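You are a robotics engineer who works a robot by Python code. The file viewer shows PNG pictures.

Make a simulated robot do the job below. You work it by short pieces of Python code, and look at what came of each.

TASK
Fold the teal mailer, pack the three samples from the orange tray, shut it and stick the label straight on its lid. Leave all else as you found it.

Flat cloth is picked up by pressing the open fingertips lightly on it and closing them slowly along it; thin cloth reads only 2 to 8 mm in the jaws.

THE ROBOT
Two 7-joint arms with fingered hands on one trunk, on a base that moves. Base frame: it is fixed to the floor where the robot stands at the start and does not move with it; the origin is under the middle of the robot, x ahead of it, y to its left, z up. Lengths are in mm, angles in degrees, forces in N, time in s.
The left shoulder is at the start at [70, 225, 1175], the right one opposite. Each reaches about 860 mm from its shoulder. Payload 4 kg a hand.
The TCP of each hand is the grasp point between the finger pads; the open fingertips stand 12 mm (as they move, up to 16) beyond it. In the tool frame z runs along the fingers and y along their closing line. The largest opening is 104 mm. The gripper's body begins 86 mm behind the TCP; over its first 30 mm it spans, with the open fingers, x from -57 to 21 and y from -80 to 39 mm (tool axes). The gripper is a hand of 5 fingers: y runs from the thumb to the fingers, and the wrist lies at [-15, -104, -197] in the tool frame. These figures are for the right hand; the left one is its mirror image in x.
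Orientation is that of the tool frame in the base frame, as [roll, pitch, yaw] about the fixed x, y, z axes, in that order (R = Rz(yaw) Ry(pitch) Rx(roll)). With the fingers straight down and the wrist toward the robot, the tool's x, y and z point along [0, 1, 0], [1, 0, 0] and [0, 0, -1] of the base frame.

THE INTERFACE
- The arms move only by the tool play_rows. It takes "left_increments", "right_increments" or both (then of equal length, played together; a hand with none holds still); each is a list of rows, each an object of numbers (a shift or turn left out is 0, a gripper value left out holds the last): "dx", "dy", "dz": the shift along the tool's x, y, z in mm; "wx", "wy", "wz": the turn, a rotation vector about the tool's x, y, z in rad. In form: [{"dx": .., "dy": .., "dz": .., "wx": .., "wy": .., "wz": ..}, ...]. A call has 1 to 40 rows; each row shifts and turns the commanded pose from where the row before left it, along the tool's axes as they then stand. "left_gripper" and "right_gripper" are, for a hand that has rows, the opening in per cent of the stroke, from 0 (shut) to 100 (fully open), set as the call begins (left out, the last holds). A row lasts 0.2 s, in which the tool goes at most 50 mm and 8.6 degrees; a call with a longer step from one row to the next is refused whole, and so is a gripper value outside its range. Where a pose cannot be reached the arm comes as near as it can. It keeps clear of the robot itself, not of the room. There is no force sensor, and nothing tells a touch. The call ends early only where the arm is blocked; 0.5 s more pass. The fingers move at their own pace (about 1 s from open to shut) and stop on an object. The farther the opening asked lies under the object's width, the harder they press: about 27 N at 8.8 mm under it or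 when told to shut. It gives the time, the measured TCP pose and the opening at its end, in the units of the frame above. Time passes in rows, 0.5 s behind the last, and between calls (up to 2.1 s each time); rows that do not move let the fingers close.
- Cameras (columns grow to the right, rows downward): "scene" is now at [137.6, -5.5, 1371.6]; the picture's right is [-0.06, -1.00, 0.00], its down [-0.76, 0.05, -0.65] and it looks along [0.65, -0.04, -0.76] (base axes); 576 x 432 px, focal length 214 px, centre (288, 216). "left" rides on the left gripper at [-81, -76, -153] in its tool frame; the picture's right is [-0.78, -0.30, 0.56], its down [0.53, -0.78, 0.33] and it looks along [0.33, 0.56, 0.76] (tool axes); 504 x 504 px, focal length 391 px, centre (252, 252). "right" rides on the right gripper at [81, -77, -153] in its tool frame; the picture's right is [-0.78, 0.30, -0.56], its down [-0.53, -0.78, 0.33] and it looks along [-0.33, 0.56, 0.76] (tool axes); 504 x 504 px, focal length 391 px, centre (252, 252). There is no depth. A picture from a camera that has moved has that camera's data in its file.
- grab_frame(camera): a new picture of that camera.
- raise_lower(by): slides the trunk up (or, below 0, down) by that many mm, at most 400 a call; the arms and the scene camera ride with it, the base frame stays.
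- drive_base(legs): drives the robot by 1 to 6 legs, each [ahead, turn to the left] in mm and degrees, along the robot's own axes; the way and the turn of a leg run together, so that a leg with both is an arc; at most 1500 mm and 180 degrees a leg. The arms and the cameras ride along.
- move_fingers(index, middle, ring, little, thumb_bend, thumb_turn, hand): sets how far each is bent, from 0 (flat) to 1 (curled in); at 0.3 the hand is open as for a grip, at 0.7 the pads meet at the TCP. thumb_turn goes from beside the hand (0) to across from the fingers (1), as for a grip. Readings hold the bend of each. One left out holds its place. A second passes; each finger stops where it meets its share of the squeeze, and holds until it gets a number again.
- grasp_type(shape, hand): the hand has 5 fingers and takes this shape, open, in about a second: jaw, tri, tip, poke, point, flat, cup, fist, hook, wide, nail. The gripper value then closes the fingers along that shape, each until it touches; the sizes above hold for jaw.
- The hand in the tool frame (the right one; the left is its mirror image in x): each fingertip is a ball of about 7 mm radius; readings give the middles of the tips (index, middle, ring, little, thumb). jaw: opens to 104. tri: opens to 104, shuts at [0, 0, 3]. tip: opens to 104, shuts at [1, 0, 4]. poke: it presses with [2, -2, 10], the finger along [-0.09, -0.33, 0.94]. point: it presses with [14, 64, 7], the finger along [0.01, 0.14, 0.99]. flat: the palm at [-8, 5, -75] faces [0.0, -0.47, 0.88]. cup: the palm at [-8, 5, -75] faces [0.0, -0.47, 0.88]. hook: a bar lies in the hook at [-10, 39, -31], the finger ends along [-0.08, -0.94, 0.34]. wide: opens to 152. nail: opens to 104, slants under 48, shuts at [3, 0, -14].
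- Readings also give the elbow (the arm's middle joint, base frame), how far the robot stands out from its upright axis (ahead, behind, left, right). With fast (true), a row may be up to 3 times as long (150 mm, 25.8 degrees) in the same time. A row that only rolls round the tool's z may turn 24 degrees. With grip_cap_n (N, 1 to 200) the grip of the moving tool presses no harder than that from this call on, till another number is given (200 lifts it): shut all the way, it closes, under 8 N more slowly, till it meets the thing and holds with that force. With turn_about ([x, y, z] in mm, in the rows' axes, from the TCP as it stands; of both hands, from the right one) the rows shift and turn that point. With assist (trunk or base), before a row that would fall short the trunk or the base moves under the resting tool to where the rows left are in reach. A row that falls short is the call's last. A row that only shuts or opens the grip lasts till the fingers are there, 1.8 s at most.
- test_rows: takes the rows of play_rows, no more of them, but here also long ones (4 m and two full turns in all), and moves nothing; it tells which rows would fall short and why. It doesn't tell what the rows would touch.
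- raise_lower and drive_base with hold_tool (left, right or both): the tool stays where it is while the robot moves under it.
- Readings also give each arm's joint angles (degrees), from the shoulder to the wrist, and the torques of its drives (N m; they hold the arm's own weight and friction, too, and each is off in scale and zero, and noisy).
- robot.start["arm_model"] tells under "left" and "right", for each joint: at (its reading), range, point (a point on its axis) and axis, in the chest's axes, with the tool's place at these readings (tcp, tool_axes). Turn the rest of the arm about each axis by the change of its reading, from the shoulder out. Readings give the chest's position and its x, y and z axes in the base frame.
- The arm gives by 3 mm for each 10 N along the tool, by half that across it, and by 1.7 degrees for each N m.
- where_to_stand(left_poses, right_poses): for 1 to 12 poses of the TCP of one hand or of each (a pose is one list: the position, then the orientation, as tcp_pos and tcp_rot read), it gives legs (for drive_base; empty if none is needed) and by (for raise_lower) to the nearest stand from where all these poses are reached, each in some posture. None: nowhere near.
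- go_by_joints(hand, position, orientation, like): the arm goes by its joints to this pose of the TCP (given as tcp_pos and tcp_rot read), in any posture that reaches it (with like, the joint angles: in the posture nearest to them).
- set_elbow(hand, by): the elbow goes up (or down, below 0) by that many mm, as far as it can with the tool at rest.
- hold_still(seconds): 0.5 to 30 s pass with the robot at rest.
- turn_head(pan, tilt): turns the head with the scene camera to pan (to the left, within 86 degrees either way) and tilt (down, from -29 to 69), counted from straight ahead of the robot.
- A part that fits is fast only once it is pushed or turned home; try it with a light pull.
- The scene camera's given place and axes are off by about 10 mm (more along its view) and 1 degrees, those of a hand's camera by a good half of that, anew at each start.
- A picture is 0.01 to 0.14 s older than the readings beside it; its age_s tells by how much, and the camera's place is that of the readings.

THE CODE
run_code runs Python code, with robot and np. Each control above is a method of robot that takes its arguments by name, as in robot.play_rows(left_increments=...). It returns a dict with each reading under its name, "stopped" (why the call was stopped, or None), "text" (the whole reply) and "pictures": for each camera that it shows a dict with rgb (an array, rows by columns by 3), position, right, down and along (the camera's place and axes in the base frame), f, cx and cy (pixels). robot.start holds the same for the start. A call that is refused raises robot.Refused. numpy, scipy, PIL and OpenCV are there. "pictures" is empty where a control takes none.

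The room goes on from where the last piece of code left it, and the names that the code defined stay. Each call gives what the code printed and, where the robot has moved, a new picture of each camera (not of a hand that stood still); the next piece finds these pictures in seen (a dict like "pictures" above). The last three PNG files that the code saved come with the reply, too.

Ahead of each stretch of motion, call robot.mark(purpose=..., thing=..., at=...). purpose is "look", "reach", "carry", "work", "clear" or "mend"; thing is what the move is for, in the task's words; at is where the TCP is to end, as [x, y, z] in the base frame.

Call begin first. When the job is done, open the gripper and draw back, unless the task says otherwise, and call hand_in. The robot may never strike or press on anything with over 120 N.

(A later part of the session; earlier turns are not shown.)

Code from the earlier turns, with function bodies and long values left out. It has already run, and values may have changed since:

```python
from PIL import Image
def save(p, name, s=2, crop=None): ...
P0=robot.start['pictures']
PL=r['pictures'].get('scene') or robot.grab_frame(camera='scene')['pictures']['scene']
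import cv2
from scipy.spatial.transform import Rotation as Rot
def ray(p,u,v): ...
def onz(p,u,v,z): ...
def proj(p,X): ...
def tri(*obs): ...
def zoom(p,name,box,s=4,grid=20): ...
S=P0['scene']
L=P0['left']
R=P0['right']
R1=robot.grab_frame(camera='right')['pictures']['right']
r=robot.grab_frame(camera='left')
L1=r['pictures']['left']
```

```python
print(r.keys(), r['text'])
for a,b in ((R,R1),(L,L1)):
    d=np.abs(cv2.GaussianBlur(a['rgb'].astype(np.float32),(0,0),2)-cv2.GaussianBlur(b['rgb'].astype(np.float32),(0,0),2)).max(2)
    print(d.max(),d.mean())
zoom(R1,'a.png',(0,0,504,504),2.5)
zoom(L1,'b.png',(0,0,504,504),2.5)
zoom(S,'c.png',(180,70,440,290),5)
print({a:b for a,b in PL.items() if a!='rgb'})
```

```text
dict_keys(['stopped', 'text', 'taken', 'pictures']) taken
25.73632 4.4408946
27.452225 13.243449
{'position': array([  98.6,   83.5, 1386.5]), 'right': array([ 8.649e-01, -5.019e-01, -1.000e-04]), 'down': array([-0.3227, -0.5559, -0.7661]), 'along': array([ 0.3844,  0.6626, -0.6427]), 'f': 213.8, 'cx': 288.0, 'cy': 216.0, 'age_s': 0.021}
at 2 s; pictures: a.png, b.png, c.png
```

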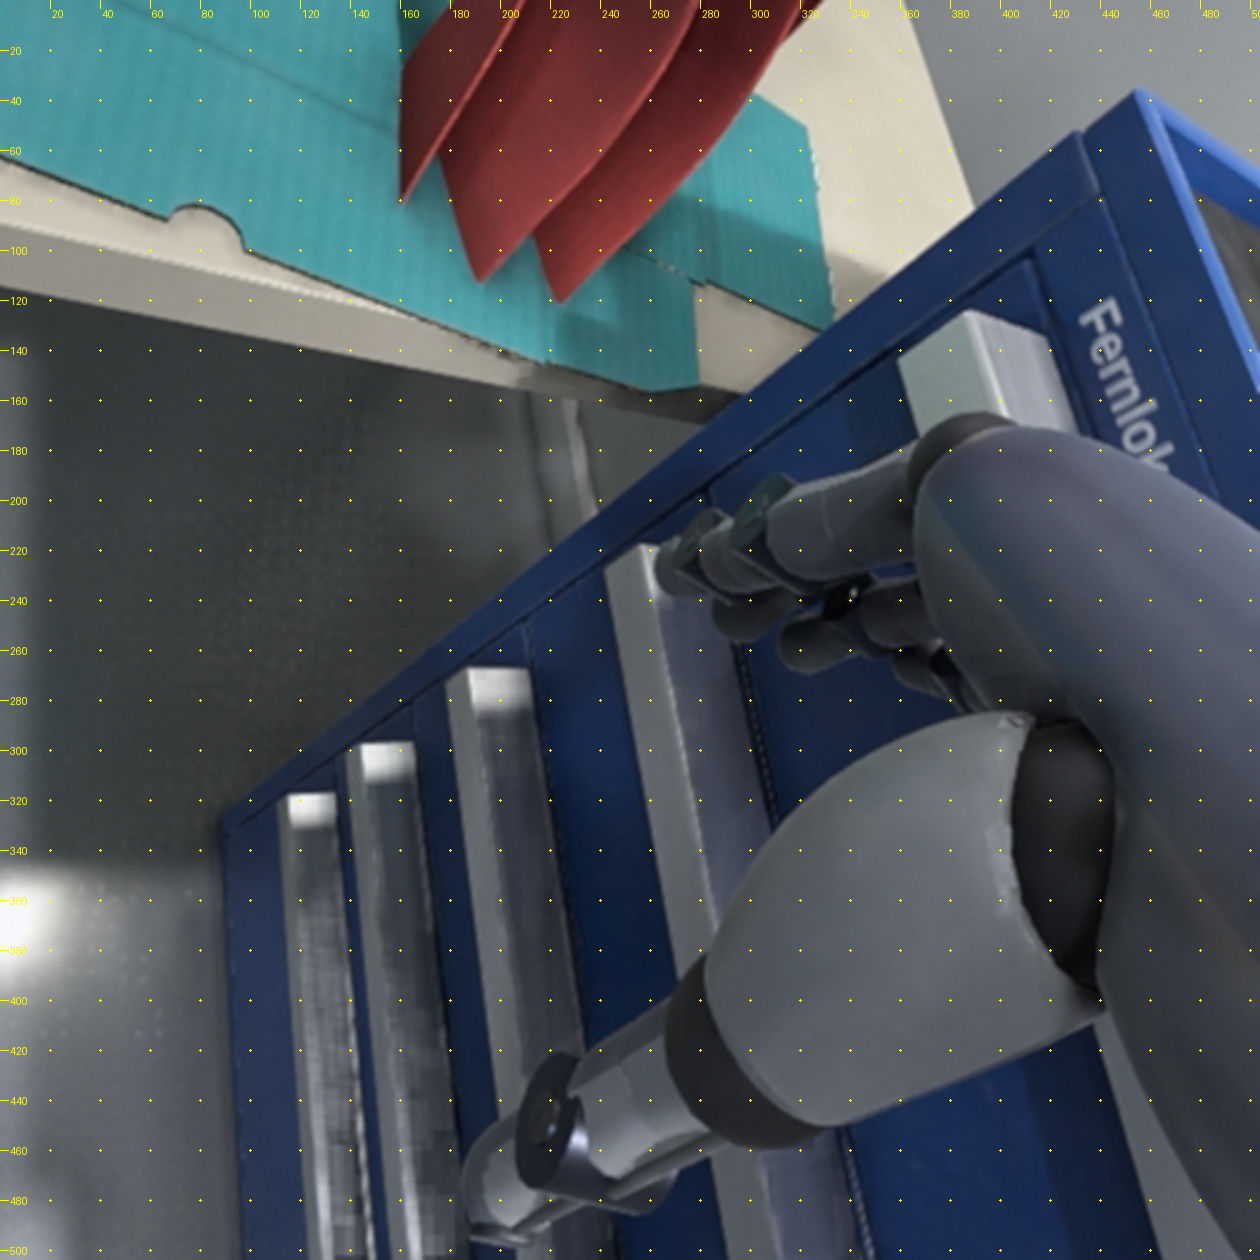

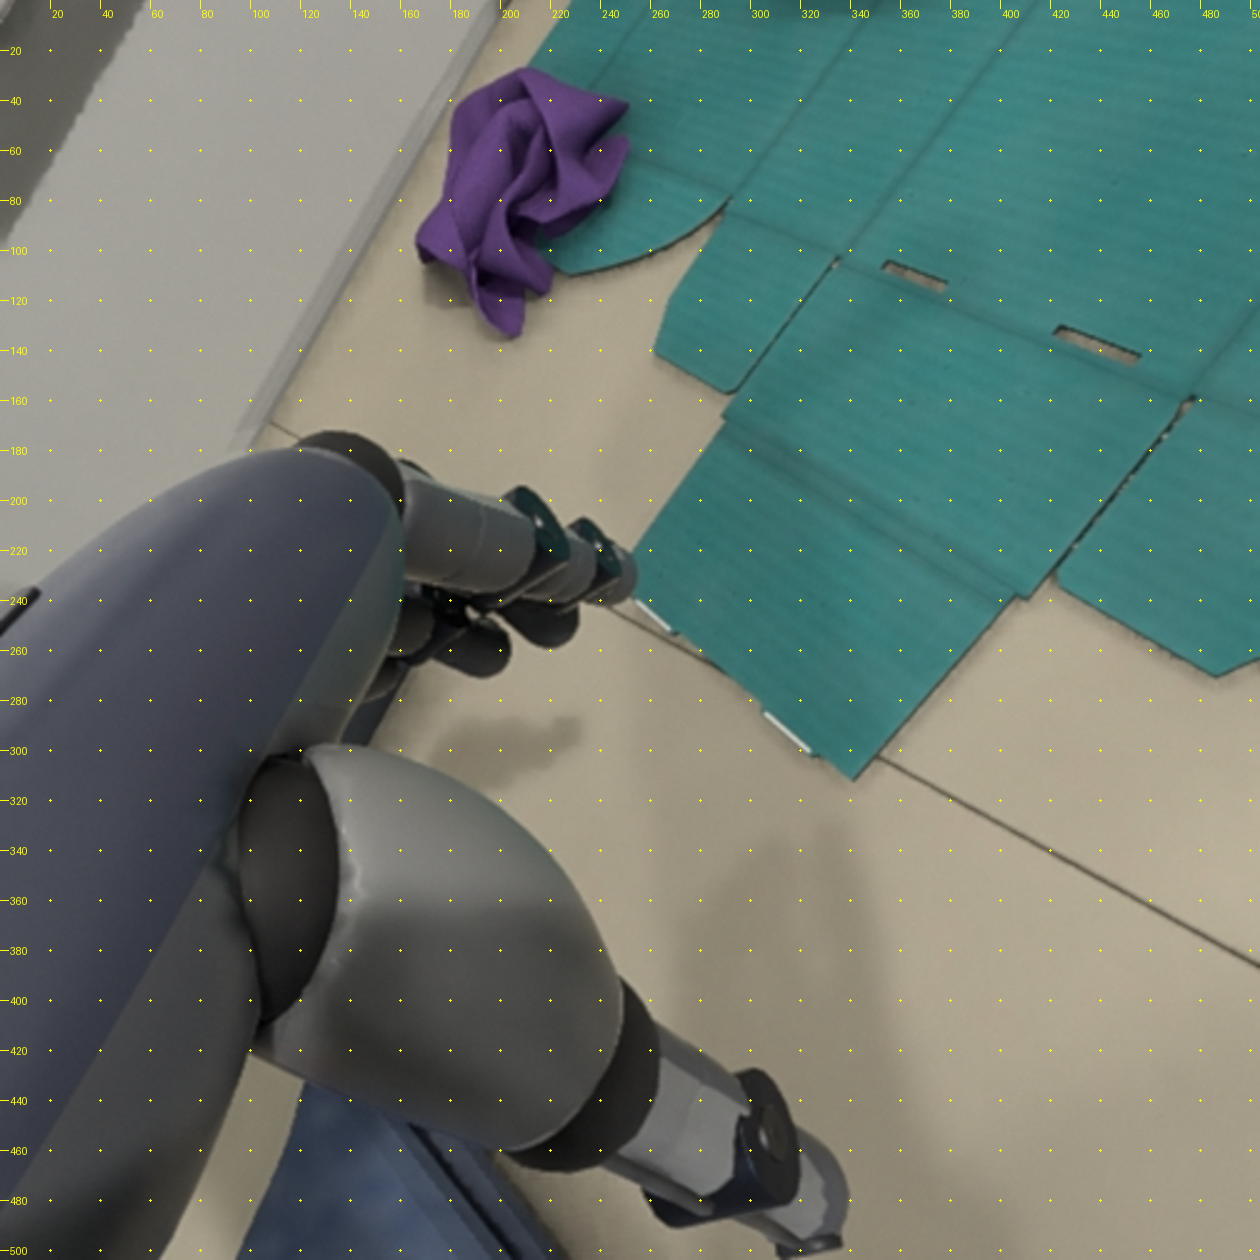

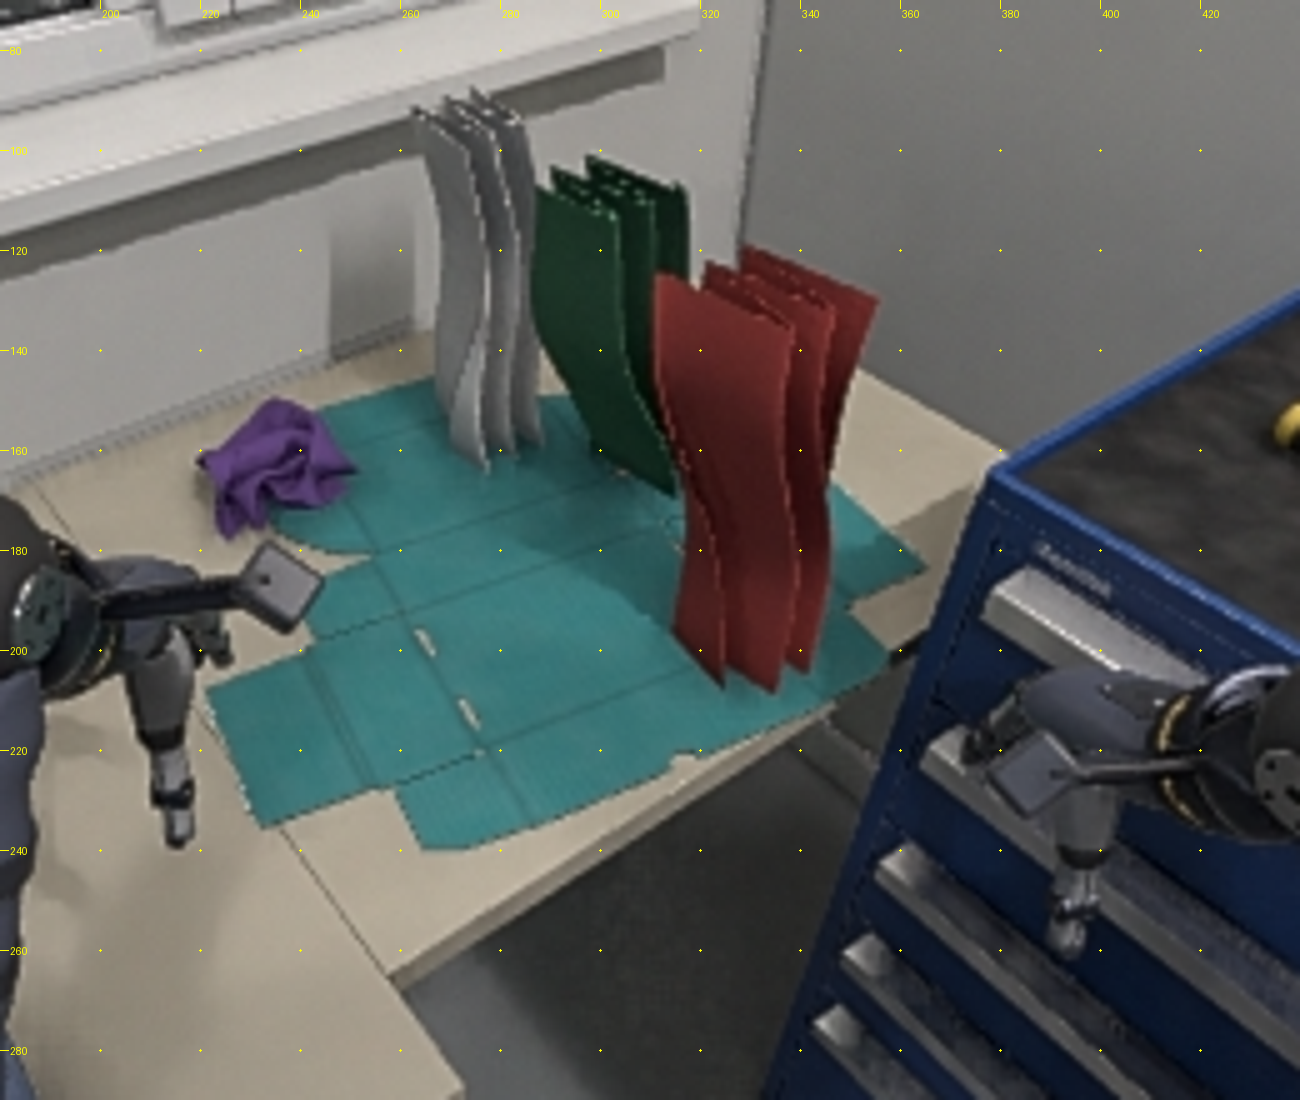

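```python
from scipy.optimize import least_squares
def Rm(rpy): return Rot.from_euler('xyz',rpy,degrees=True).as_matrix()
def tips(r,h):
    return np.array(r[h+'_tcp_pos'])+np.array(r[h+'_fingertips'])@Rm(r[h+'_tcp_rot']).T
CAL={'scene':np.zeros(6),'left':np.zeros(6),'right':np.zeros(6)}
def fix(p,c):
    if isinstance(c,str): c=CAL[c]
    A=np.stack([p['right'],p['down'],p['along']],1).astype(float)
    U,_,Vt=np.linalg.svd(A);A=U@Vt
    q=dict(p); q['position']=np.array(p['position'])+A@c[:3]
    B=A@Rot.from_rotvec(np.radians(c[3:6])).as_matrix()
    q['right'],q['down'],q['along']=B[:,0],B[:,1],B[:,2]
    return q
st=robot.start
tl=tips(st,'left');tr=tips(st,'right')
print(proj(L,tl).round(1));print(proj(R,tr).round(1));print(proj(S,tl).round(1));print(proj(S,tr).round(1));print(proj(PL,tl).round(1))
PICS={'S':(S,'scene'),'PL':(PL,'scene'),'L':(L,'left'),'R':(R,'right')}
OBS={ # planar points on blank
'slotLf':{'S':(265.0,198.2),'L':(366,110.5),'PL':(488.2,305.8)},
'slotLn':{'S':(274,212.6),'L':(439,138),'PL':(487.2,330)},
'innLn':{'S':(232.4,235.6),'L':(341.3,312),'PL':(416.2,303.2)},
'FL':{'S':(276.6,220.6),'L':(477,159),'PL':(484.6,341.8)},
'BL':{'S':(260.6,192.4),'L':(336.5,103),'PL':(487.6,295)},
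'earFL':{'S':(264.2,240),'L':(486.3,270.7),'PL':(448,343)},
'earBL':{'S':(239.5,189.5),'L':(261.6,141.3),'PL':(460.6,269.6)},
'notch':{'S':(316.8,220.8),'R':(82,82.3),'PL':(553,406.5)},
'innRn':{'S':(365.2,184),'R':(333.5,134)},
'earFR':{'S':(357.8,201.2),'R':(280,154)},
'stepR':{'S':(349.6,190.6),'R':(282,113)},
'stepL':{'S':(254,227.6),'L':(411,239.5),'PL':(447.4,321.4)},
'joint':{'S':(257.6,265.4),'PL':(418,356.2)},
}
del OBS['earBL']['S']
KN=[('L',tl[0],(244.5,230.5)),('L',tl[1],(220,248)),('L',tl[2],(192.5,259.5)),('L',tl[4],(322,482)),
    ('R',tr[0],(272.5,227)),('R',tr[1],(296,245.5)),('R',tr[2],(323,258)),('R',tr[4],(201,478)),
    ('S',tl[4],(215.6,236.8)),('S',tr[4],(393.4,257.5)),('PL',tl[4],(411,294))]
def BA(OBS,KN,FREE={},z0=800):
    names=list(OBS); fn=list(FREE)
    x0=[np.concatenate([CAL[c] for c in ('scene','left','right')]),[z0]]
    for n in names:
        k=list(OBS[n])[0]; x0.append(onz(fix(*PICS[k]),*OBS[n][k],z0)[:2])
    for n in fn:
        x0.append(tri(*[(fix(*PICS[k]),*uv) for k,uv in FREE[n].items()])[0])
    x0=np.concatenate(x0)
    def res(x):
        cal={'scene':x[0:6],'left':x[6:12],'right':x[12:18]};z=x[18]
        pp={k:fix(p,cal[c]) for k,(p,c) in PICS.items()}
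        o=[x[0:3]/10,x[3:6]/1,x[6:9]/6,x[9:12]/.6,x[12:15]/6,x[15:18]/.6]
        for i,n in enumerate(names):
            X=[*x[19+2*i:21+2*i],z]
            for k,uv in OBS[n].items(): o.append((proj(pp[k],X)-uv)/(0.6 if PICS[k][1]=='scene' else 0.8))
        b=19+2*len(names)
        for i,n in enumerate(fn):
            for k,uv in FREE[n].items(): o.append((proj(pp[k],x[b+3*i:b+3*i+3])-uv)/1)
        for k,X,uv in KN: o.append((proj(pp[k],X)-uv)/(1 if PICS[k][1]=='scene' else 2.5))
        return np.concatenate(o)
    s=least_squares(res,x0,loss='soft_l1')
    x=s.x; cov=np.linalg.inv(s.jac.T@s.jac)
    print('cal',x[:18].reshape(3,6).round(2),'z',x[18].round(1),'+-',np.sqrt(cov[18,18]).round(1),'rms',np.sqrt((s.fun**2).mean()).round(2),'max',np.abs(s.fun).max().round(1))
    pts={n:np.array([*x[19+2*i:21+2*i],x[18]]) for i,n in enumerate(names)}
    b=19+2*len(names)
    pts.update({n:x[b+3*i:b+3*i+3] for i,n in enumerate(fn)})
    return {'scene':x[0:6],'left':x[6:12],'right':x[12:18]},pts,s
FREE={'red1':{'S':(324.8,207.8),'R':(160.6,82)},'red2':{'S':(335,208.8),'R':(192,113.5)},'red3':{'S':(341.7,204.6),'R':(224,122)}}
cal,pts,s=BA(OBS,KN,FREE)
for k,v in pts.items(): print(k,v.round(1))
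print(s.fun.round(1))
```

```text
[[230.  227.9]
 [208.9 244.4]
 [182.9 256.4]
 [139.6 264.4]
 [296.4 458.5]]
[[271.4 228.2]
 [292.1 243.9]
 [318.5 256.5]
 [361.7 262.6]
 [203.6 456.9]]
[[221.6 205.7]
 [215.6 206.2]
 [209.1 205.2]
 [201.1 201.3]
 [212.1 240.9]]
[[370.4 227.9]
 [375.8 227.7]
 [382.1 226.4]
 [390.2 222.3]
 [387.6 265.3]]
[[439.8 280.9]
 [433.  275.8]
 [427.4 269.7]
 [424.1 261. ]
 [405.3 302.1]]
cal [[-6.9  10.22  4.52 -0.45 -0.2   1.02]
 [-8.3  -2.39 11.96 -0.09  0.19 -0.02]
 [-0.64  0.15 12.63  0.31  0.13  0.31]] z 781.7 +- 3.0 rms 0.54 max 2.3
slotLf [720.9  54.6 781.7]
slotLn [645.9  23.6 781.7]
innLn [555.3 164.9 781.7]
FL [609.2  13.8 781.7]
BL [754.5  72.  781.7]
earFL [529.2  58.2 781.7]
earBL [780.  160.8 781.7]
notch [ 594.3 -120.2  781.7]
innRn [ 767.4 -349.5  781.7]
earFR [ 675.8 -293.9  781.7]
stepR [ 732.  -278.3  781.7]
stepL [579.5  88.1 781.7]
joint [439.4  78.2 781.7]
red1 [ 651.3 -163.2  780. ]
red2 [ 645.  -199.9  779.4]
red3 [ 663.1 -228.8  779.5]
[-0.7  1.   0.5 -0.4 -0.2  1.  -1.4 -0.4  2.  -0.2  0.3 -0.  -0.1  0.
  2.1  0.5  0.2  0.5  0.1  0.1 -0.   0.2  0.3 -0.2 -0.4 -0.4  0.1  0.
  0.1  0.  -0.7  0.   0.5 -0.2 -0.4 -0.8  0.5 -0.9  0.3 -0.  -0.6 -0.5
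  0.   0.2 -0.1 -0.2 -0.2  0.1  0.1 -0.1  0.1  0.  -0.  -0.2 -0.1  0.2
  0.3  0.  -2.1  0.   0.1  0.  -0.   0.3 -0.2 -0.2  0.   0.1  0.3 -0.4
 -0.2  0.   0.6  0.6  0.  -0.3  2.3  1.  -0.7  0.1  0.4  0.5 -0.   0.1
  0.1 -0.  -0.1  0.5  0.1 -0.1 -0.1  0.2  0.  -0.  -0.2  0.3  0.1 -0.
 -0.6 -0.1  0.1 -0.1  0.1  0.3 -0.3 -0.3  0.1  0.6 -0.5 -0.2 -0.1  0.1
  0.1 -0.  -0.1 -0.3 -0.6  0.5  0.6  0.3]
at 2 s; pictures: none, as the robot has not moved
```

```python
KN2=[k for i,k in enumerate(KN) if i not in (3,7)]
cal,pts,s=BA(OBS,KN2,FREE)
for k,v in pts.items(): print(k,v.round(1))
CAL.update(cal); ZT=pts['FL'][2]
def topview(p,z,x0,x1,y0,y1,s=1.0,frame=None):
    # image: right = +a, up = +b in given frame (origin, ea, eb); default: right=-y, up=+x
    a=np.arange(x0,x1,1/s)+.5/s; b=np.arange(y1,y0,-1/s)-.5/s
    A,B=np.meshgrid(a,b)
    o,ea,eb=frame
    X=np.array([o[0],o[1],z])+A[...,None]*ea+B[...,None]*eb
    uv=proj(p,X); dep=(X-p['position'])@p['along']
    uv[dep<=0]=-100
    return cv2.remap(np.asarray(p['rgb']),(uv[...,0]-.5).astype(np.float32),(uv[...,1]-.5).astype(np.float32),cv2.INTER_CUBIC)
def gridsave(im,name,x0,x1,y0,y1,s,g=100):
    from PIL import ImageDraw
    im=Image.fromarray(im);d=ImageDraw.Draw(im)
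    for a in range(int(np.ceil(x0/g)*g),int(x1),g):
        d.text(((a-x0)*s+2,2),str(a),fill=(255,255,0))
        for b in range(int(np.ceil(y0/g)*g),int(y1),g):
            x=(a-x0)*s;y=(y1-b)*s; d.line([(x-3,y),(x+3,y)],fill=(255,255,0));d.line([(x,y-3),(x,y+3)],fill=(255,255,0))
    for b in range(int(np.ceil(y0/g)*g),int(y1),g): d.text((2,(y1-b)*s-5),str(b),fill=(255,255,0))
    im.save(name)
WF=(np.zeros(3),np.array([0,-1.,0]),np.array([1.,0,0]))
Sf=fix(S,'scene');PLf=fix(PL,'scene')
gridsave(topview(Sf,ZT,-700,700,-100,1200,1,WF),'a.png',-700,700,-100,1200,1)
gridsave(topview(PLf,ZT,-1900,300,-600,1200,.65,WF),'b.png',-1900,300,-600,1200,.65)
```

```text
cal [[-7.94  8.72  3.79 -0.59 -0.06  1.07]
 [-6.62 -2.3   4.08 -0.22 -0.05  0.24]
 [-1.62  0.09  6.98  0.26  0.22  0.43]] z 790.7 +- 5.9 rms 0.5 max 2.4
slotLf [711.5  52.9 790.7]
slotLn [637.5  22.5 790.7]
innLn [548.7 162.  790.7]
FL [601.4  12.9 790.7]
BL [744.7  70.  790.7]
earFL [522.6  56.6 790.7]
earBL [770.4 157.7 790.7]
notch [ 586.7 -119.6  790.7]
innRn [ 756.3 -344.9  790.7]
earFR [ 666.4 -290.   790.7]
stepR [ 721.6 -275.   790.7]
stepL [572.4  86.1 790.7]
joint [434.2  76.8 790.7]
red1 [ 643.4 -161.7  788.4]
red2 [ 636.7 -197.8  788.1]
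red3 [ 654.3 -226.2  788.4]
at 2 s; pictures: a.png, b.png
```

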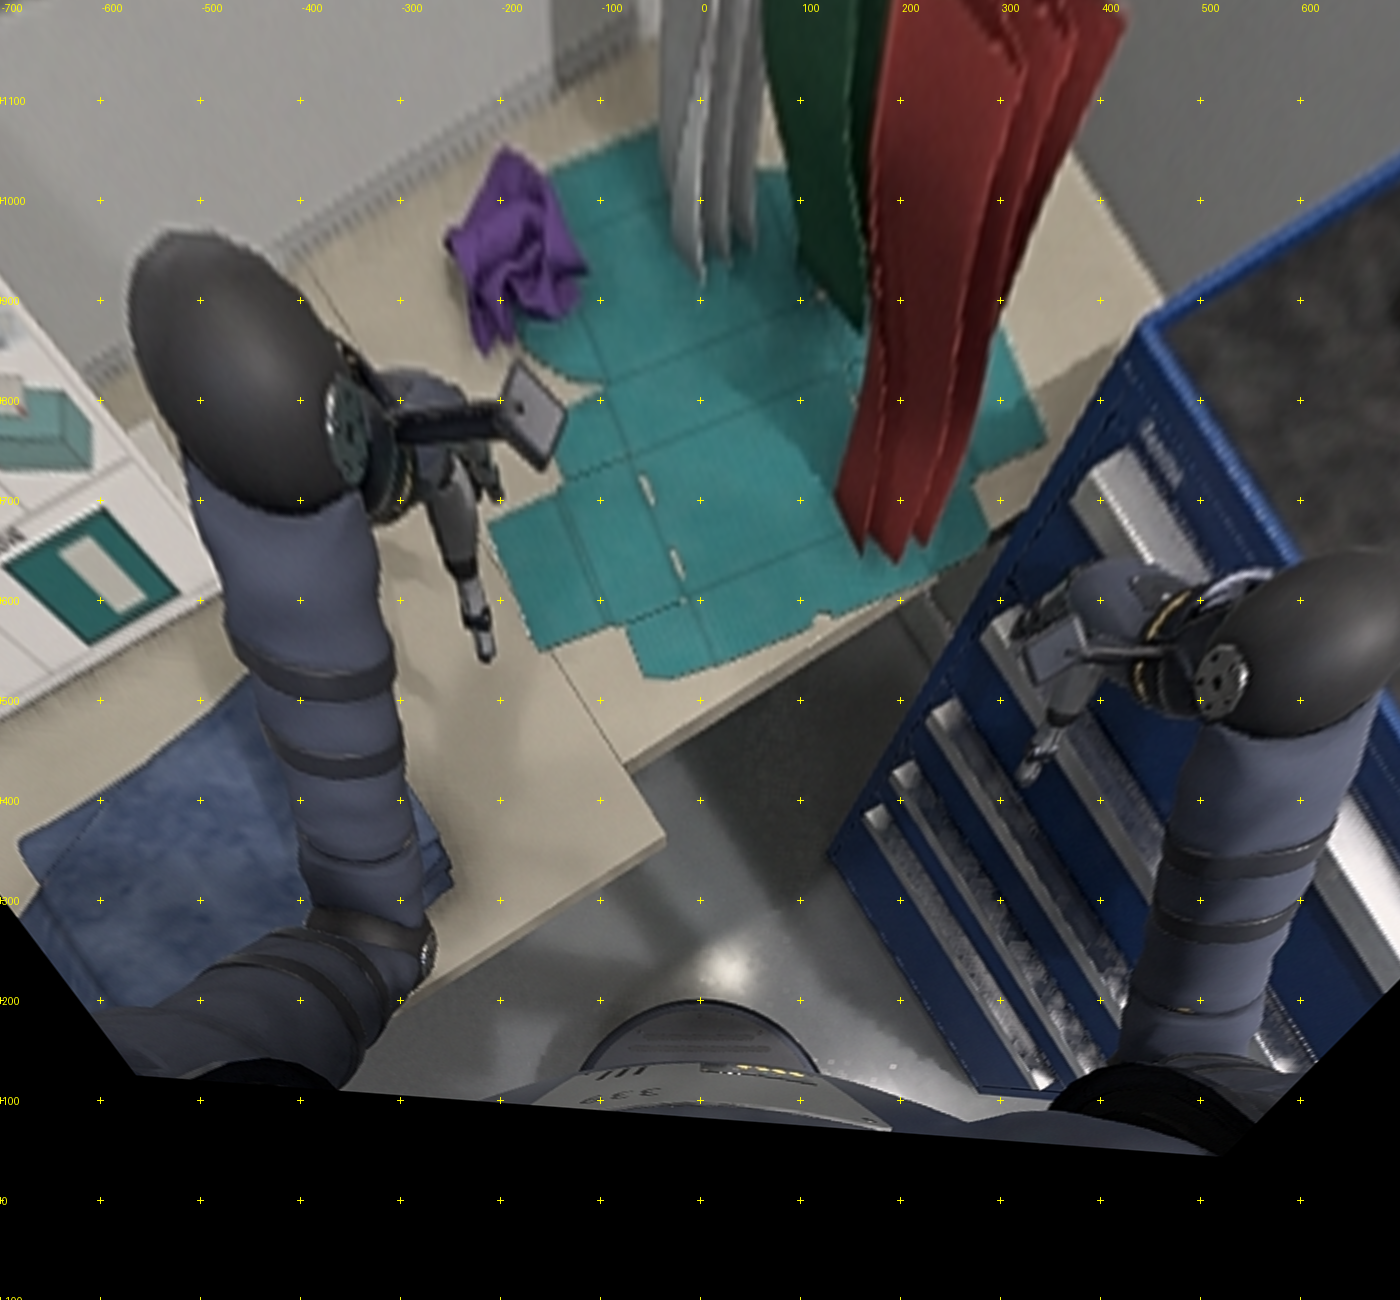

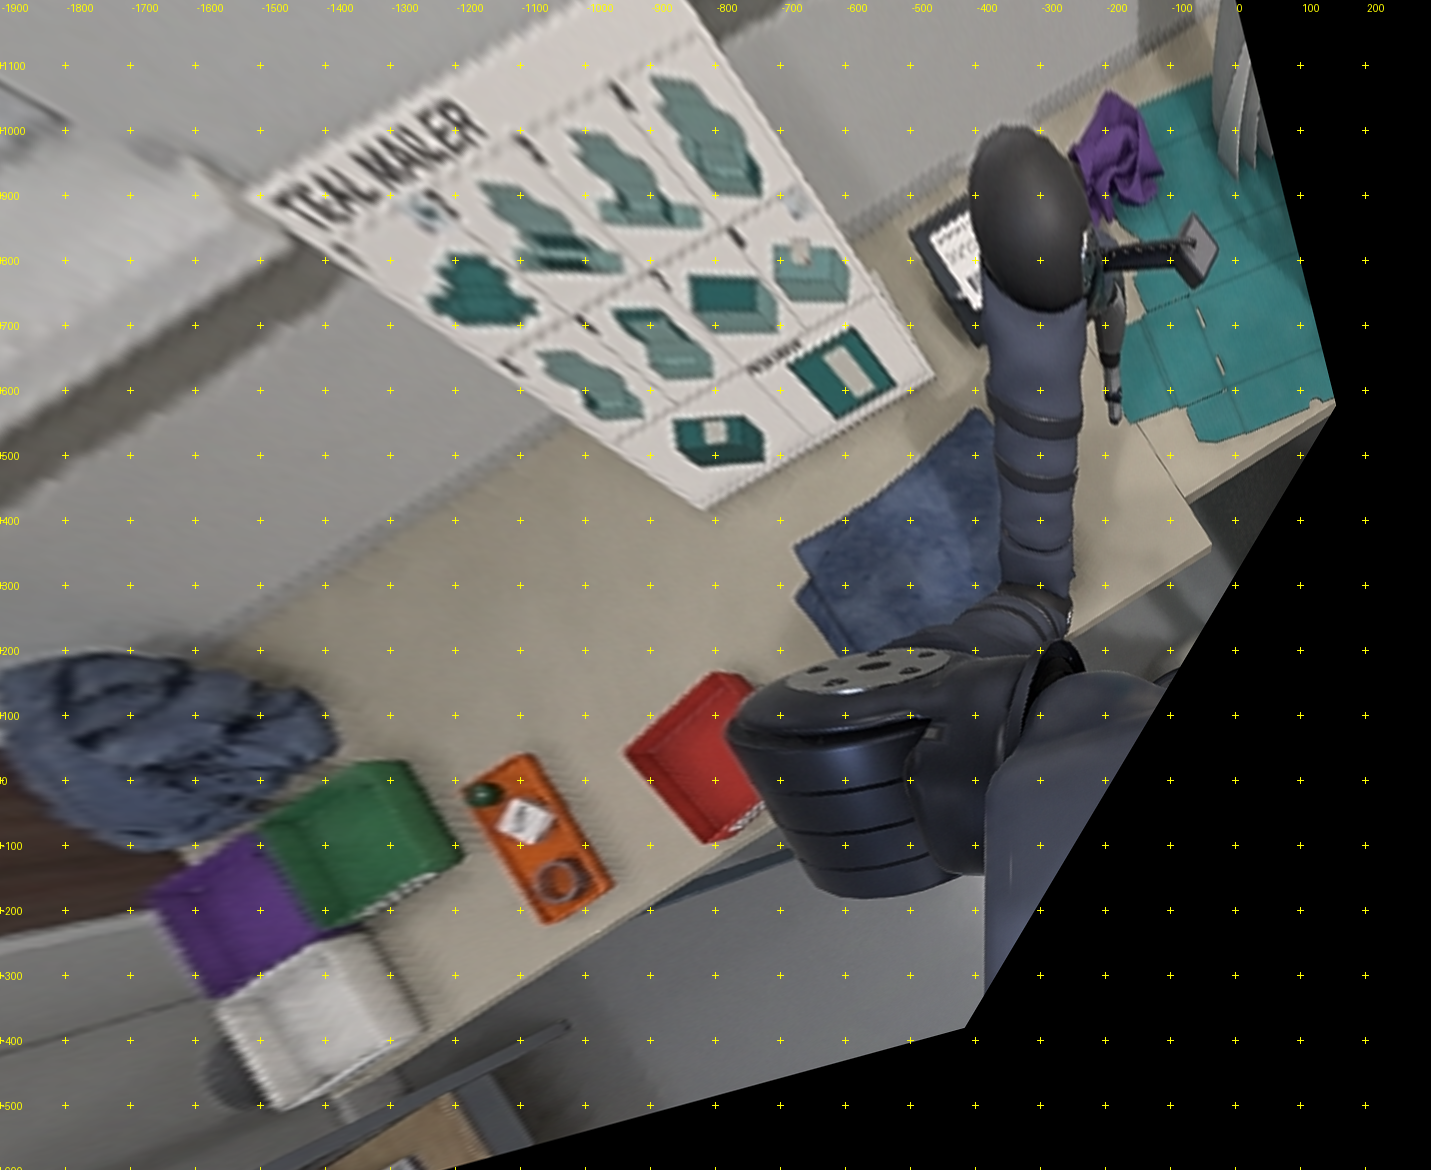

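```python
Rf=fix(R,'right');Lf=fix(L,'left')
print('cab top corner',tri((Sf,378.5,163.5),(Rf,455,36)))
print('cab floor corner',tri((Sf,334,290.5),(Rf,88,329)), onz(Sf,334,290.5,0).round(), onz(Sf,432,400,0).round())
zc=tri((Sf,378.5,163.5),(Rf,455,36))[0][2]
for uv in ((378.5,163.5),(456,119),(576,280),(576,163)): print('cab top',onz(Sf,*uv,zc).round())
print('handle',tri((Sf,377,188),(Rf,359,143)))
for z in (200,300,400): print('base front',onz(Sf,292,358,z).round(),onz(Sf,236,402,z).round(),onz(Sf,352,393,z).round())
for n,uv in (('table corner',(272.6,287)),('edge',(165,365)),('joint',(257.6,265.4)),('edge2',(340,214)),('wall',(186,166)),('wall2',(262,137)),('right end',(352,144))): print(n,onz(Sf,*uv,ZT).round())
zoom(S,'a.png',(300,100,576,432),4)
```

```text
cab top corner (array([ 646.1, -301.8,  970.8]), [array([-0.6,  0.1]), array([2.2, 1.2])])
cab floor corner (array([ 622.2, -299.3,   44.5]), [array([-0.9, -1. ]), array([0.4, 3.3])]) [ 632. -314.    0.] [  70. -668.    0.]
cab top [ 646. -304.  971.]
cab top [ 891. -692.  971.]
cab top [ 260. -546.  971.]
cab top [ 595. -880.  971.]
handle (array([ 639.9, -322.6,  875.1]), [array([-1.2,  0.3]), array([4.1, 1.8])])
base front [267. -11. 200.] [134. 232. 200.] [ 126. -250.  200.]
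base front [256.  -9. 300.] [134. 213. 300.] [ 126. -228.  300.]
base front [244.  -8. 400.] [134. 193. 400.] [ 127. -206.  400.]
table corner [366.  35. 791.]
edge [208. 278. 791.]
joint [435.  77. 791.]
edge2 [ 610. -210.  791.]
wall [943. 400. 791.]
wall2 [1154.   66.  791.]
right end [1046. -371.  791.]
at 2 s; pictures: a.png
```

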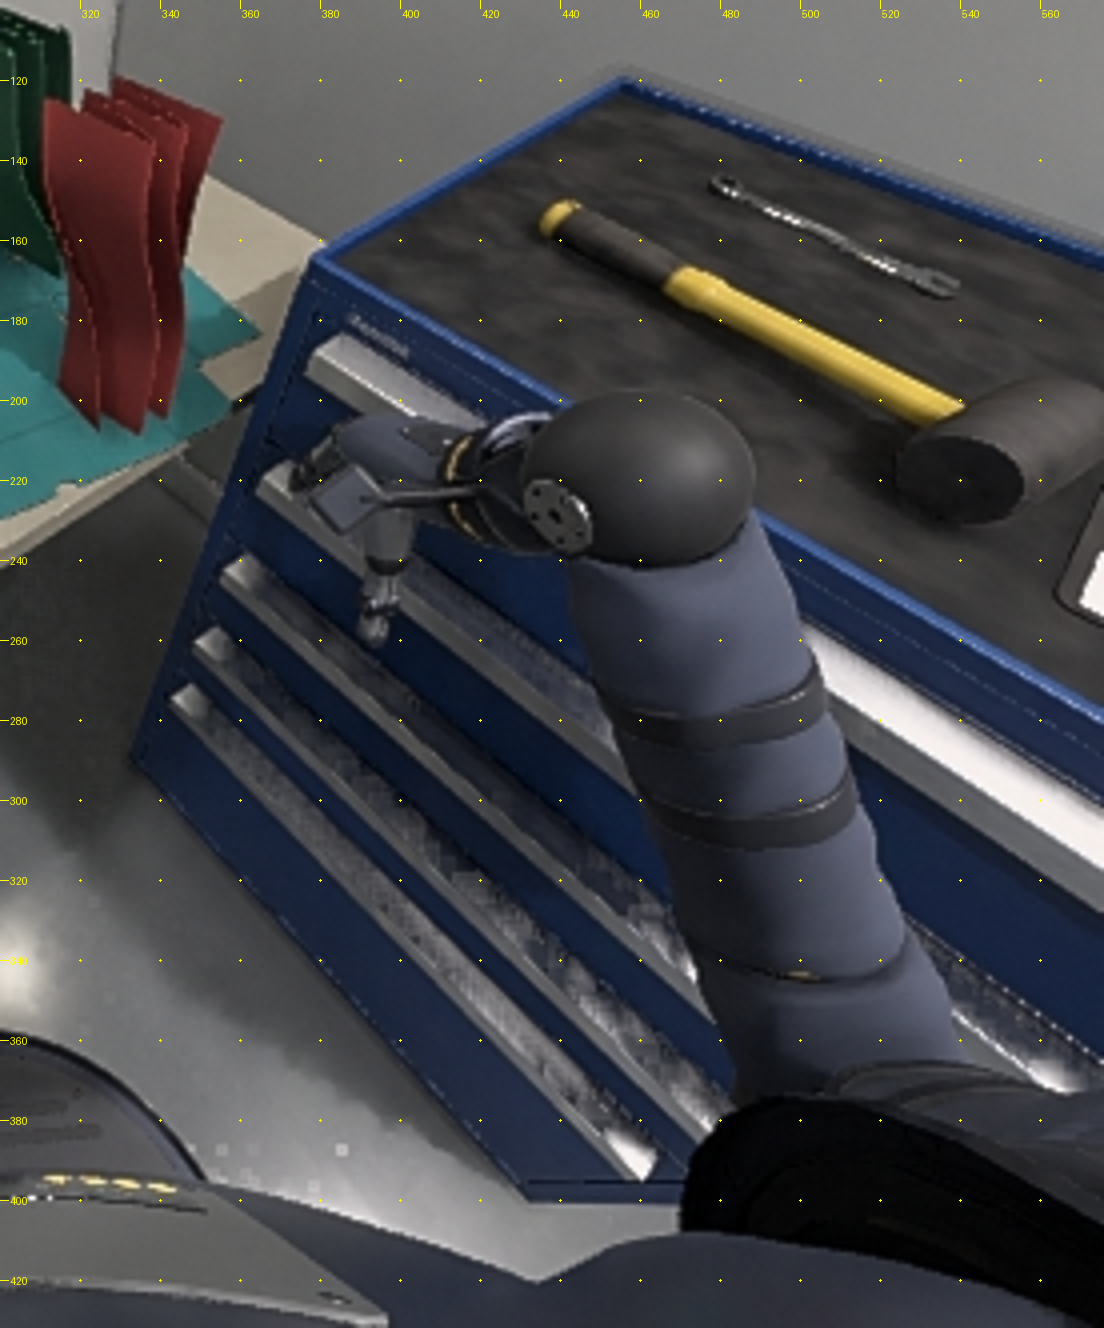

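```python
th=np.radians(21.7)
BF=(np.array([716,-66,0.]),np.array([np.sin(th),-np.cos(th),0]),np.array([np.cos(th),np.sin(th),0]))
box=(-330,330,-200,400)
a=topview(Lf,ZT,*box,2,BF);b=topview(Rf,ZT,*box,2,BF);c=topview(Sf,ZT,*box,2,BF)
m=c.copy(); k=(b.sum(2)>0); k[:600]=False; m[k]=b[k]; k=a.sum(2)>0; m[k]=a[k]
gridsave(m,'a.png',*box,2,50)
gridsave(c,'b.png',*box,2,50)
```

```text
at 2 s; pictures: a.png, b.png
```

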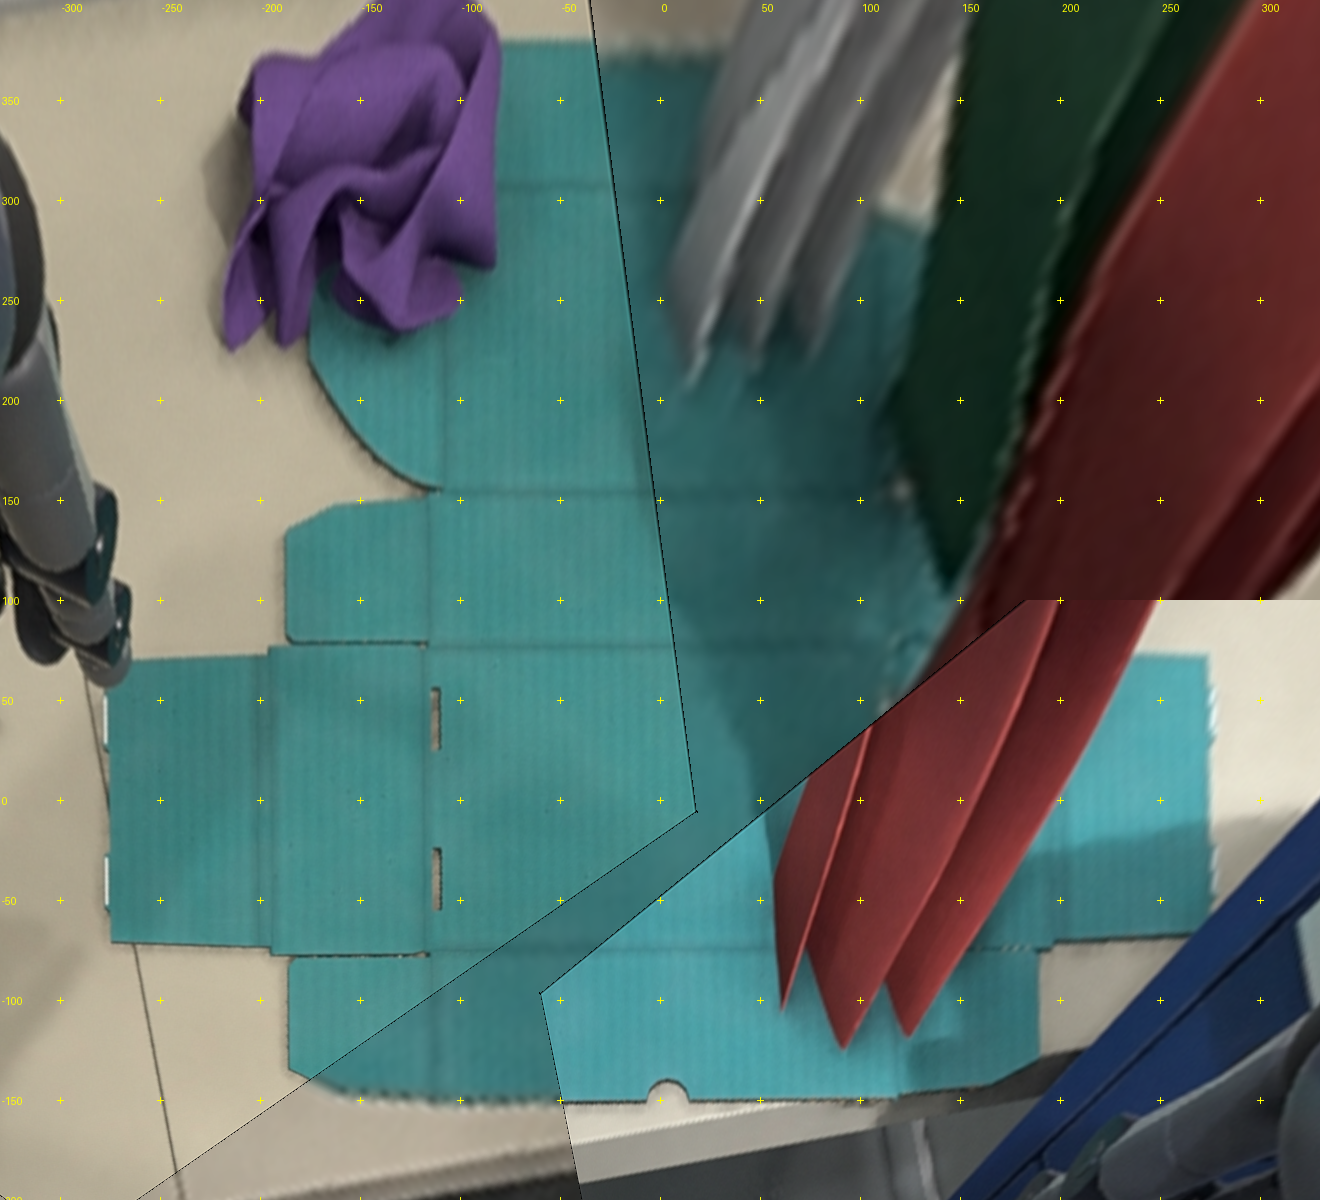

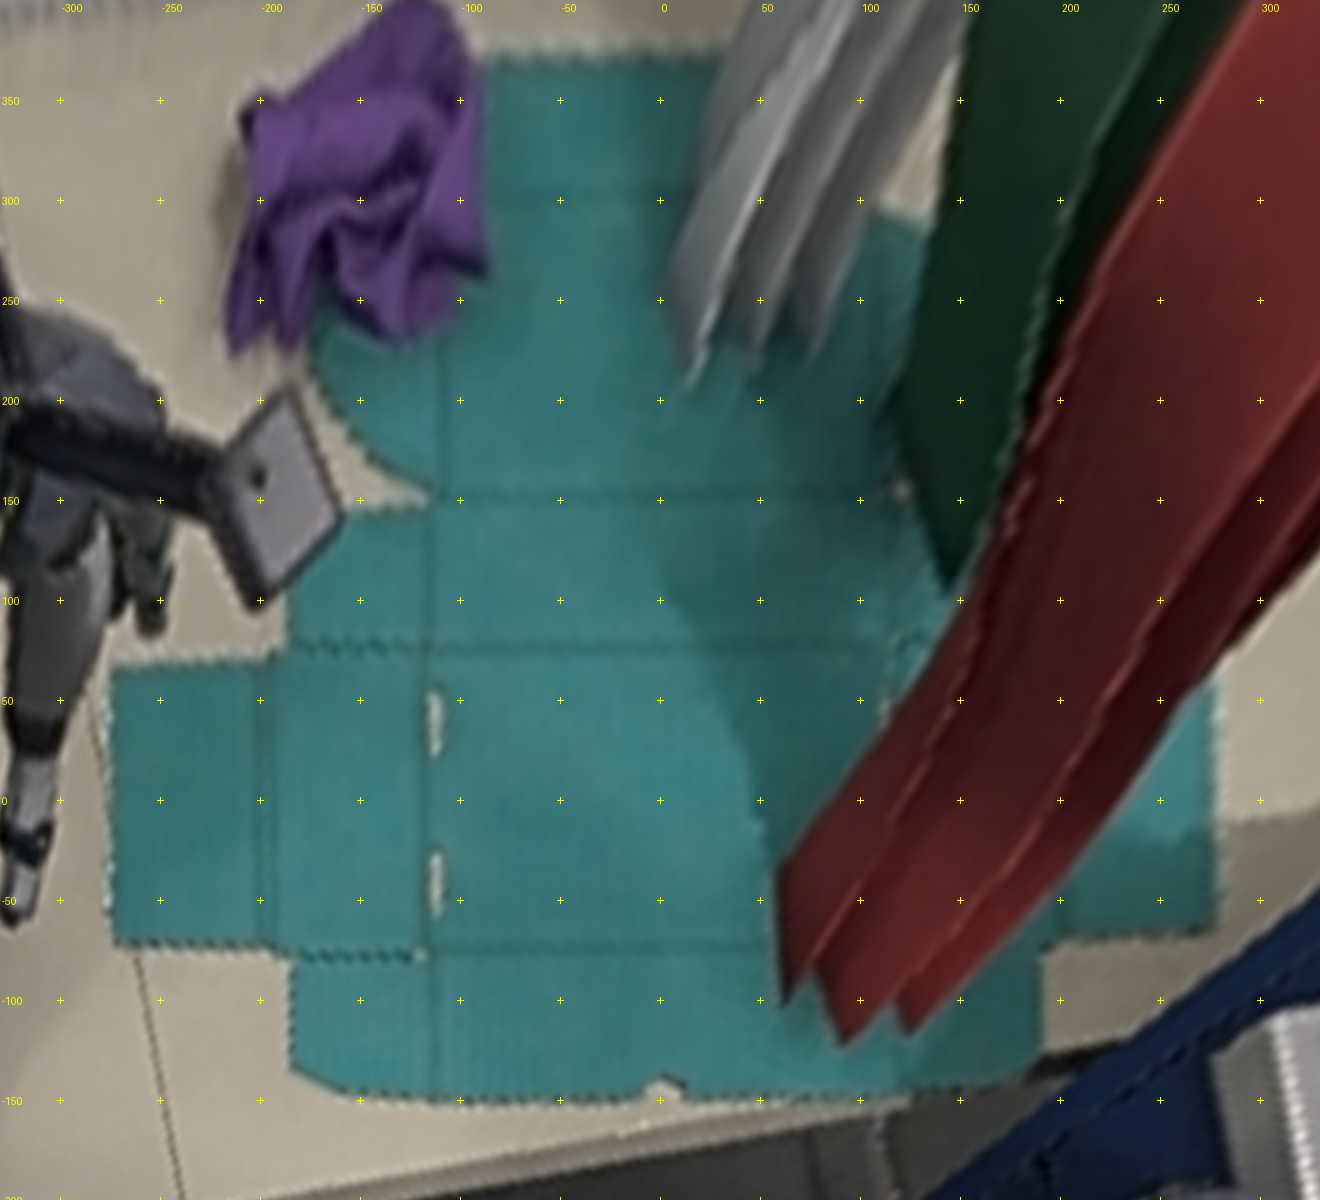

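```python
AM=st['arm_model']
def rotm(ax,deg):
    ax=np.asarray(ax,float);ax=ax/np.linalg.norm(ax);a=np.radians(deg)
    K=np.array([[0,-ax[2],ax[1]],[ax[2],0,-ax[0]],[-ax[1],ax[0],0]])
    return np.eye(3)+np.sin(a)*K+(1-np.cos(a))*K@K
def fk(h,q):
    m=AM[h];Rr=np.eye(3);t=np.zeros(3);P=[]
    for i in range(7):
        p=np.array(m['point'][i]);P.append(Rr@p+t)
        Ri=rotm(m['axis'][i],q[i]-m['at'][i]); t=Rr@(p-Ri@p)+t; Rr=Rr@Ri
    return Rr@np.array(m['tcp'])+t, Rr@np.array(m['tool_axes']).T, np.array(P)
def ik(h,p,Rt,q0=None,w=0.02):
    m=AM[h];rg=np.array(m['range']);q0=np.array(m['at'] if q0 is None else q0,float)
    q0=np.clip(q0,rg[:,0]+.1,rg[:,1]-.1)
    def f(q):
        a,b,_=fk(h,q)
        mid=(q-rg.mean(1))/(rg[:,1]-rg[:,0])*2
        return np.concatenate([a-p,200*Rot.from_matrix(b@Rt.T).as_rotvec(),w*(q-q0),2*mid**4])
    s=least_squares(f,q0,bounds=(rg[:,0],rg[:,1]))
    return s.x,np.linalg.norm(s.fun[:6])
RD=np.array([[0,1,0],[1,0,0],[0,0,-1.]]).T
def ori(yaw=0,pitch=0,roll=0):
    # yaw: heading of tool y; pitch: tool z swings toward tool y (forward); roll: about the heading (z swings to the left for +)
    return rotm([0,0,1],yaw)@rotm([1,0,0],roll)@rotm([0,1,0],-pitch)@RD
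print(ori(0,30).round(2), ori(0,0,30).round(2))
for X0 in (480,540):
  for up in (120,220):
    print('---',X0,up)
    cz=1176+up; Y0=-60
    for n,h,u,v,w_,o in (('pressL','left',-50,0,10,ori(-20)),('pressL90','left',-70,0,10,ori(-80)),('pressR90','right',70,0,10,ori(80)),
        ('front','right',50,-120,30,ori(0,45)),('scoopL','left',-260,0,30,ori(-90,35)),('scoopR','right',130,0,30,ori(90,35)),
        ('far','right',0,330,30,ori(0,-10)),('top','right',0,60,290,ori(0,0)),('wallL','left',-180,0,150,ori(-90)),('lidhi','left',-150,60,220,ori(-60,30))):
        q,e=ik(h,np.array([X0+v,Y0-u,791+w_-cz]),o); P=fk(h,q)[2]
        print(n,q.round(),round(e,1),'elbow',(P[3]+[0,0,cz]).round())
o,d=ray(Sf,338,135);print(o+d*(640-o[0])/d[0])
```

```text
[[ 0.    0.87  0.5 ]
 [ 1.    0.    0.  ]
 [ 0.    0.5  -0.87]] [[ 0.    1.    0.  ]
 [ 0.87  0.    0.5 ]
 [ 0.5   0.   -0.87]]
--- 480 120
pressL [ 12.   6. -42.  92.  -2. -63.  25.] 0.0 elbow [155. 245. 977.]
pressL90 [ 20.   7. -30.  80.  46. -72. -55.] 0.0 elbow [201. 258. 994.]
pressR90 [ 17.  19. -22.  83.  56. -76. -65.] 0.0 elbow [ 179. -324. 1000.]
front [ -6.  34. -69. 103. -83. -69. 108.] 0.0 elbow [  48. -392. 1011.]
scoopL [  22.   17.    4.   52.   83.  -99. -107.] 0.0 elbow [ 207.  322. 1011.]
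scoopR [  22.   18.    1.   54.   86.  -96. -106.] 0.1 elbow [ 204. -326. 1011.]
far [ 63. -10. -33.   7.  14. -32.  24.] 75.8 elbow [ 365. -159. 1164.]
top [  49.   16.  -45.  111.   21. -108.   50.] 0.0 elbow [ 323. -301. 1098.]
wallL [ 29.  25. -26.  97.  67. -92. -55.] 0.0 elbow [ 231.  354. 1038.]
lidhi [ 17.  10.  -2. 104.  63. -75. -47.] 0.0 elbow [182. 284. 991.]
--- 480 220
pressL [ 12.   3. -42.  72.  -6. -45.  28.] 0.0 elbow [ 153.  228. 1076.]
pressL90 [ 21.   2. -28.  58.  47. -59. -71.] 0.0 elbow [ 203.  227. 1093.]
pressR90 [ 17.  11. -18.  62.  54. -67. -82.] 0.0 elbow [ 184. -284. 1092.]
front [-28.  -4. -13.  77.  19.  35. -24.] 0.0 elbow [ -70. -197. 1098.]
scoopL [  38.   14.   22.    8.   57.  -91. -137.] 12.2 elbow [ 282.  311. 1158.]
scoopR [  38.   13.   20.    8.   59.  -91. -137.] 10.6 elbow [ 283. -306. 1157.]
far [ 55.  -9. -26.   7.   1. -22.  29.] 116.0 elbow [ 345. -163. 1224.]
top [ 29.   7. -35. 107.   1. -96.  35.] 0.0 elbow [ 242. -255. 1115.]
wallL [ 21.  18. -22.  86.  59. -86. -69.] 0.0 elbow [ 201.  320. 1108.]
lidhi [ 11.   7.  -1.  92.  65. -68. -64.] 0.0 elbow [ 152.  264. 1078.]
--- 540 120
pressL [ 21.   3. -40.  80.   3. -60.  22.] 0.0 elbow [201. 230. 993.]
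pressL90 [ 30.   3. -27.  64.  47. -71. -63.] 0.0 elbow [ 249.  231. 1018.]
pressR90 [ 27.  13. -20.  68.  55. -77. -72.] 0.0 elbow [ 232. -295. 1017.]
front [ -1.  31. -64. 100. -78. -62. 107.] 0.0 elbow [  73. -380. 1004.]
scoopL [  42.   14.   13.   22.   67.  -99. -120.] 0.2 elbow [ 297.  308. 1071.]
scoopR [  40.   14.    8.   25.   72.  -98. -118.] 0.2 elbow [ 291. -306. 1064.]
far [ 64.  -8. -41.   7.  20. -27.  26.] 121.6 elbow [ 368. -164. 1166.]
top [  50.    9.  -37.   98.   15. -102.   39.] 0.0 elbow [ 330. -263. 1095.]
wallL [ 37.  19. -25.  82.  65. -93. -62.] 0.0 elbow [ 273.  324. 1054.]
lidhi [ 26.   8.  -2.  90.  63. -74. -52.] 0.0 elbow [ 231.  270. 1011.]
--- 540 220
pressL [ 21.  -1. -41.  58.  -1. -41.  24.] 0.0 elbow [ 204.  209. 1094.]
pressL90 [ 34.  -5. -20.  35.  48. -57. -83.] 0.1 elbow [ 267.  192. 1133.]
pressR90 [ 30.   6. -13.  41.  52. -66. -91.] 0.1 elbow [ 252. -254. 1122.]
front [-20.  -5. -11.  73.  19.  30. -24.] 0.0 elbow [ -26. -190. 1082.]
scoopL [  42.   13.   19.    7.   59.  -85. -134.] 39.1 elbow [ 299.  305. 1171.]
scoopR [  42.   12.   18.    7.   60.  -84. -134.] 37.7 elbow [ 299. -301. 1171.]
far [ 56.  -8. -35.   7.   7. -19.  31.] 161.8 elbow [ 350. -167. 1230.]
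top [ 36.   6. -34.  94.   4. -90.  34.] 0.0 elbow [ 277. -246. 1139.]
wallL [ 31.  13. -20.  69.  56. -86. -76.] 0.0 elbow [ 252.  290. 1128.]
lidhi [ 22.   5.   0.  78.  65. -68. -69.] 0.0 elbow [ 210.  252. 1098.]
[ 640.         -161.8980864  1073.75809338]
at 2 s; pictures: none, as the robot has not moved
```

```python
robot.mark(purpose="look", thing="tool cabinet beside the way to the teal mailer", at=[433,-266,895])
r=robot.turn_head(pan=-55, tilt=40)
PR=r['pictures']['scene']
save(PR,'a.png',2)
```

```text
Traceback (most recent call last):
  File "code12", line 4, in <module>
    PR=r['pictures']['scene']
       ~~~~~~~~~~~~~^^^^^^^^^
KeyError: 'scene'
at 4 s; pictures: scene
```

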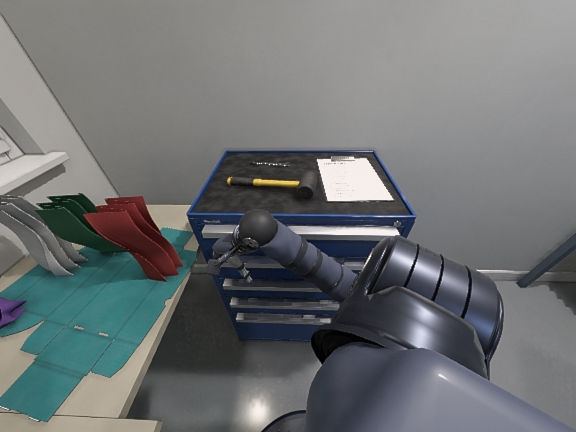

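```python
PR=seen['scene']
robot.mark(purpose="reach", thing="teal mailer", at=[515,215,1160])
r=robot.raise_lower(by=220)
print(r['stopped'],r['left_tcp_pos'],r['right_tcp_pos'])
r=robot.drive_base(legs=[[0,-47.5],[250,0],[0,79.6]])
print(r['stopped'],r['robot x, y, heading'])
r=robot.turn_head(pan=-5,tilt=58)
print(r['text'])
```

```text
None [503.4, 160.2, 1159.1] [434.7, -267.2, 1114.6]
None [168.7, -189.4, 29.8]
time_s: 16.5
left_tcp_pos: [524.0, 199.0, 1159.6]
left_tcp_rot: [179.9, 0.1, 119.6]
left_opening: 103.5
left_shape: jaw
left_bend: [0.3, 0.3, 0.3, 0.3, 0.3, 0.97]
left_fingertips: [[-6.0, 58.4, 2.4], [11.0, 59.0, 3.9], [28.1, 60.3, 0.3], [43.5, 56.9, -19.5], [0.5, -59.8, 2.1]]
left_joint angles: [26.5, 8.6, -15.3, 124.5, 5.8, -112.0, 18.9]
left_joint torques: [13.4, 0.48, 1.04, 2.53, -0.17, 0.65, -0.03]
left_elbow: [237.3, 158.8, 1111.7]
right_tcp_pos: [676.0, -207.1, 1114.1]
right_tcp_rot: [180.0, 0.0, 119.7]
right_opening: 103.7
right_shape: jaw
right_bend: [0.3, 0.3, 0.3, 0.3, 0.3, 0.97]
right_fingertips: [[5.3, 58.2, 3.3], [-11.1, 58.8, 4.5], [-28.1, 59.3, 0.3], [-42.9, 56.8, -19.7], [0.1, -59.4, 2.0]]
right_joint angles: [5.4, 29.3, -0.7, 136.0, 24.6, -99.6, 21.3]
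right_joint torques: [8.24, 3.66, 3.16, 3.36, -0.18, 0.72, 0.02]
right_elbow: [458.2, -467.6, 1113.1]
trunk travel left (down, up): [-890.0, 50.0]
robot x, y, heading: [168.7, -189.4, 29.8]
stands out: [578.0, 270.0, 330.0, 459.0]
chest position: [166.7, -189.9, 1394.5]
chest axes: [[0.8687, 0.4954, -0.0001], [-0.4954, 0.8687, 0.0001], [0.0001, 0.0, 1.0]]
head pan, tilt: [-5.0, 58.1]
at 16 s; pictures: scene, right, left
```

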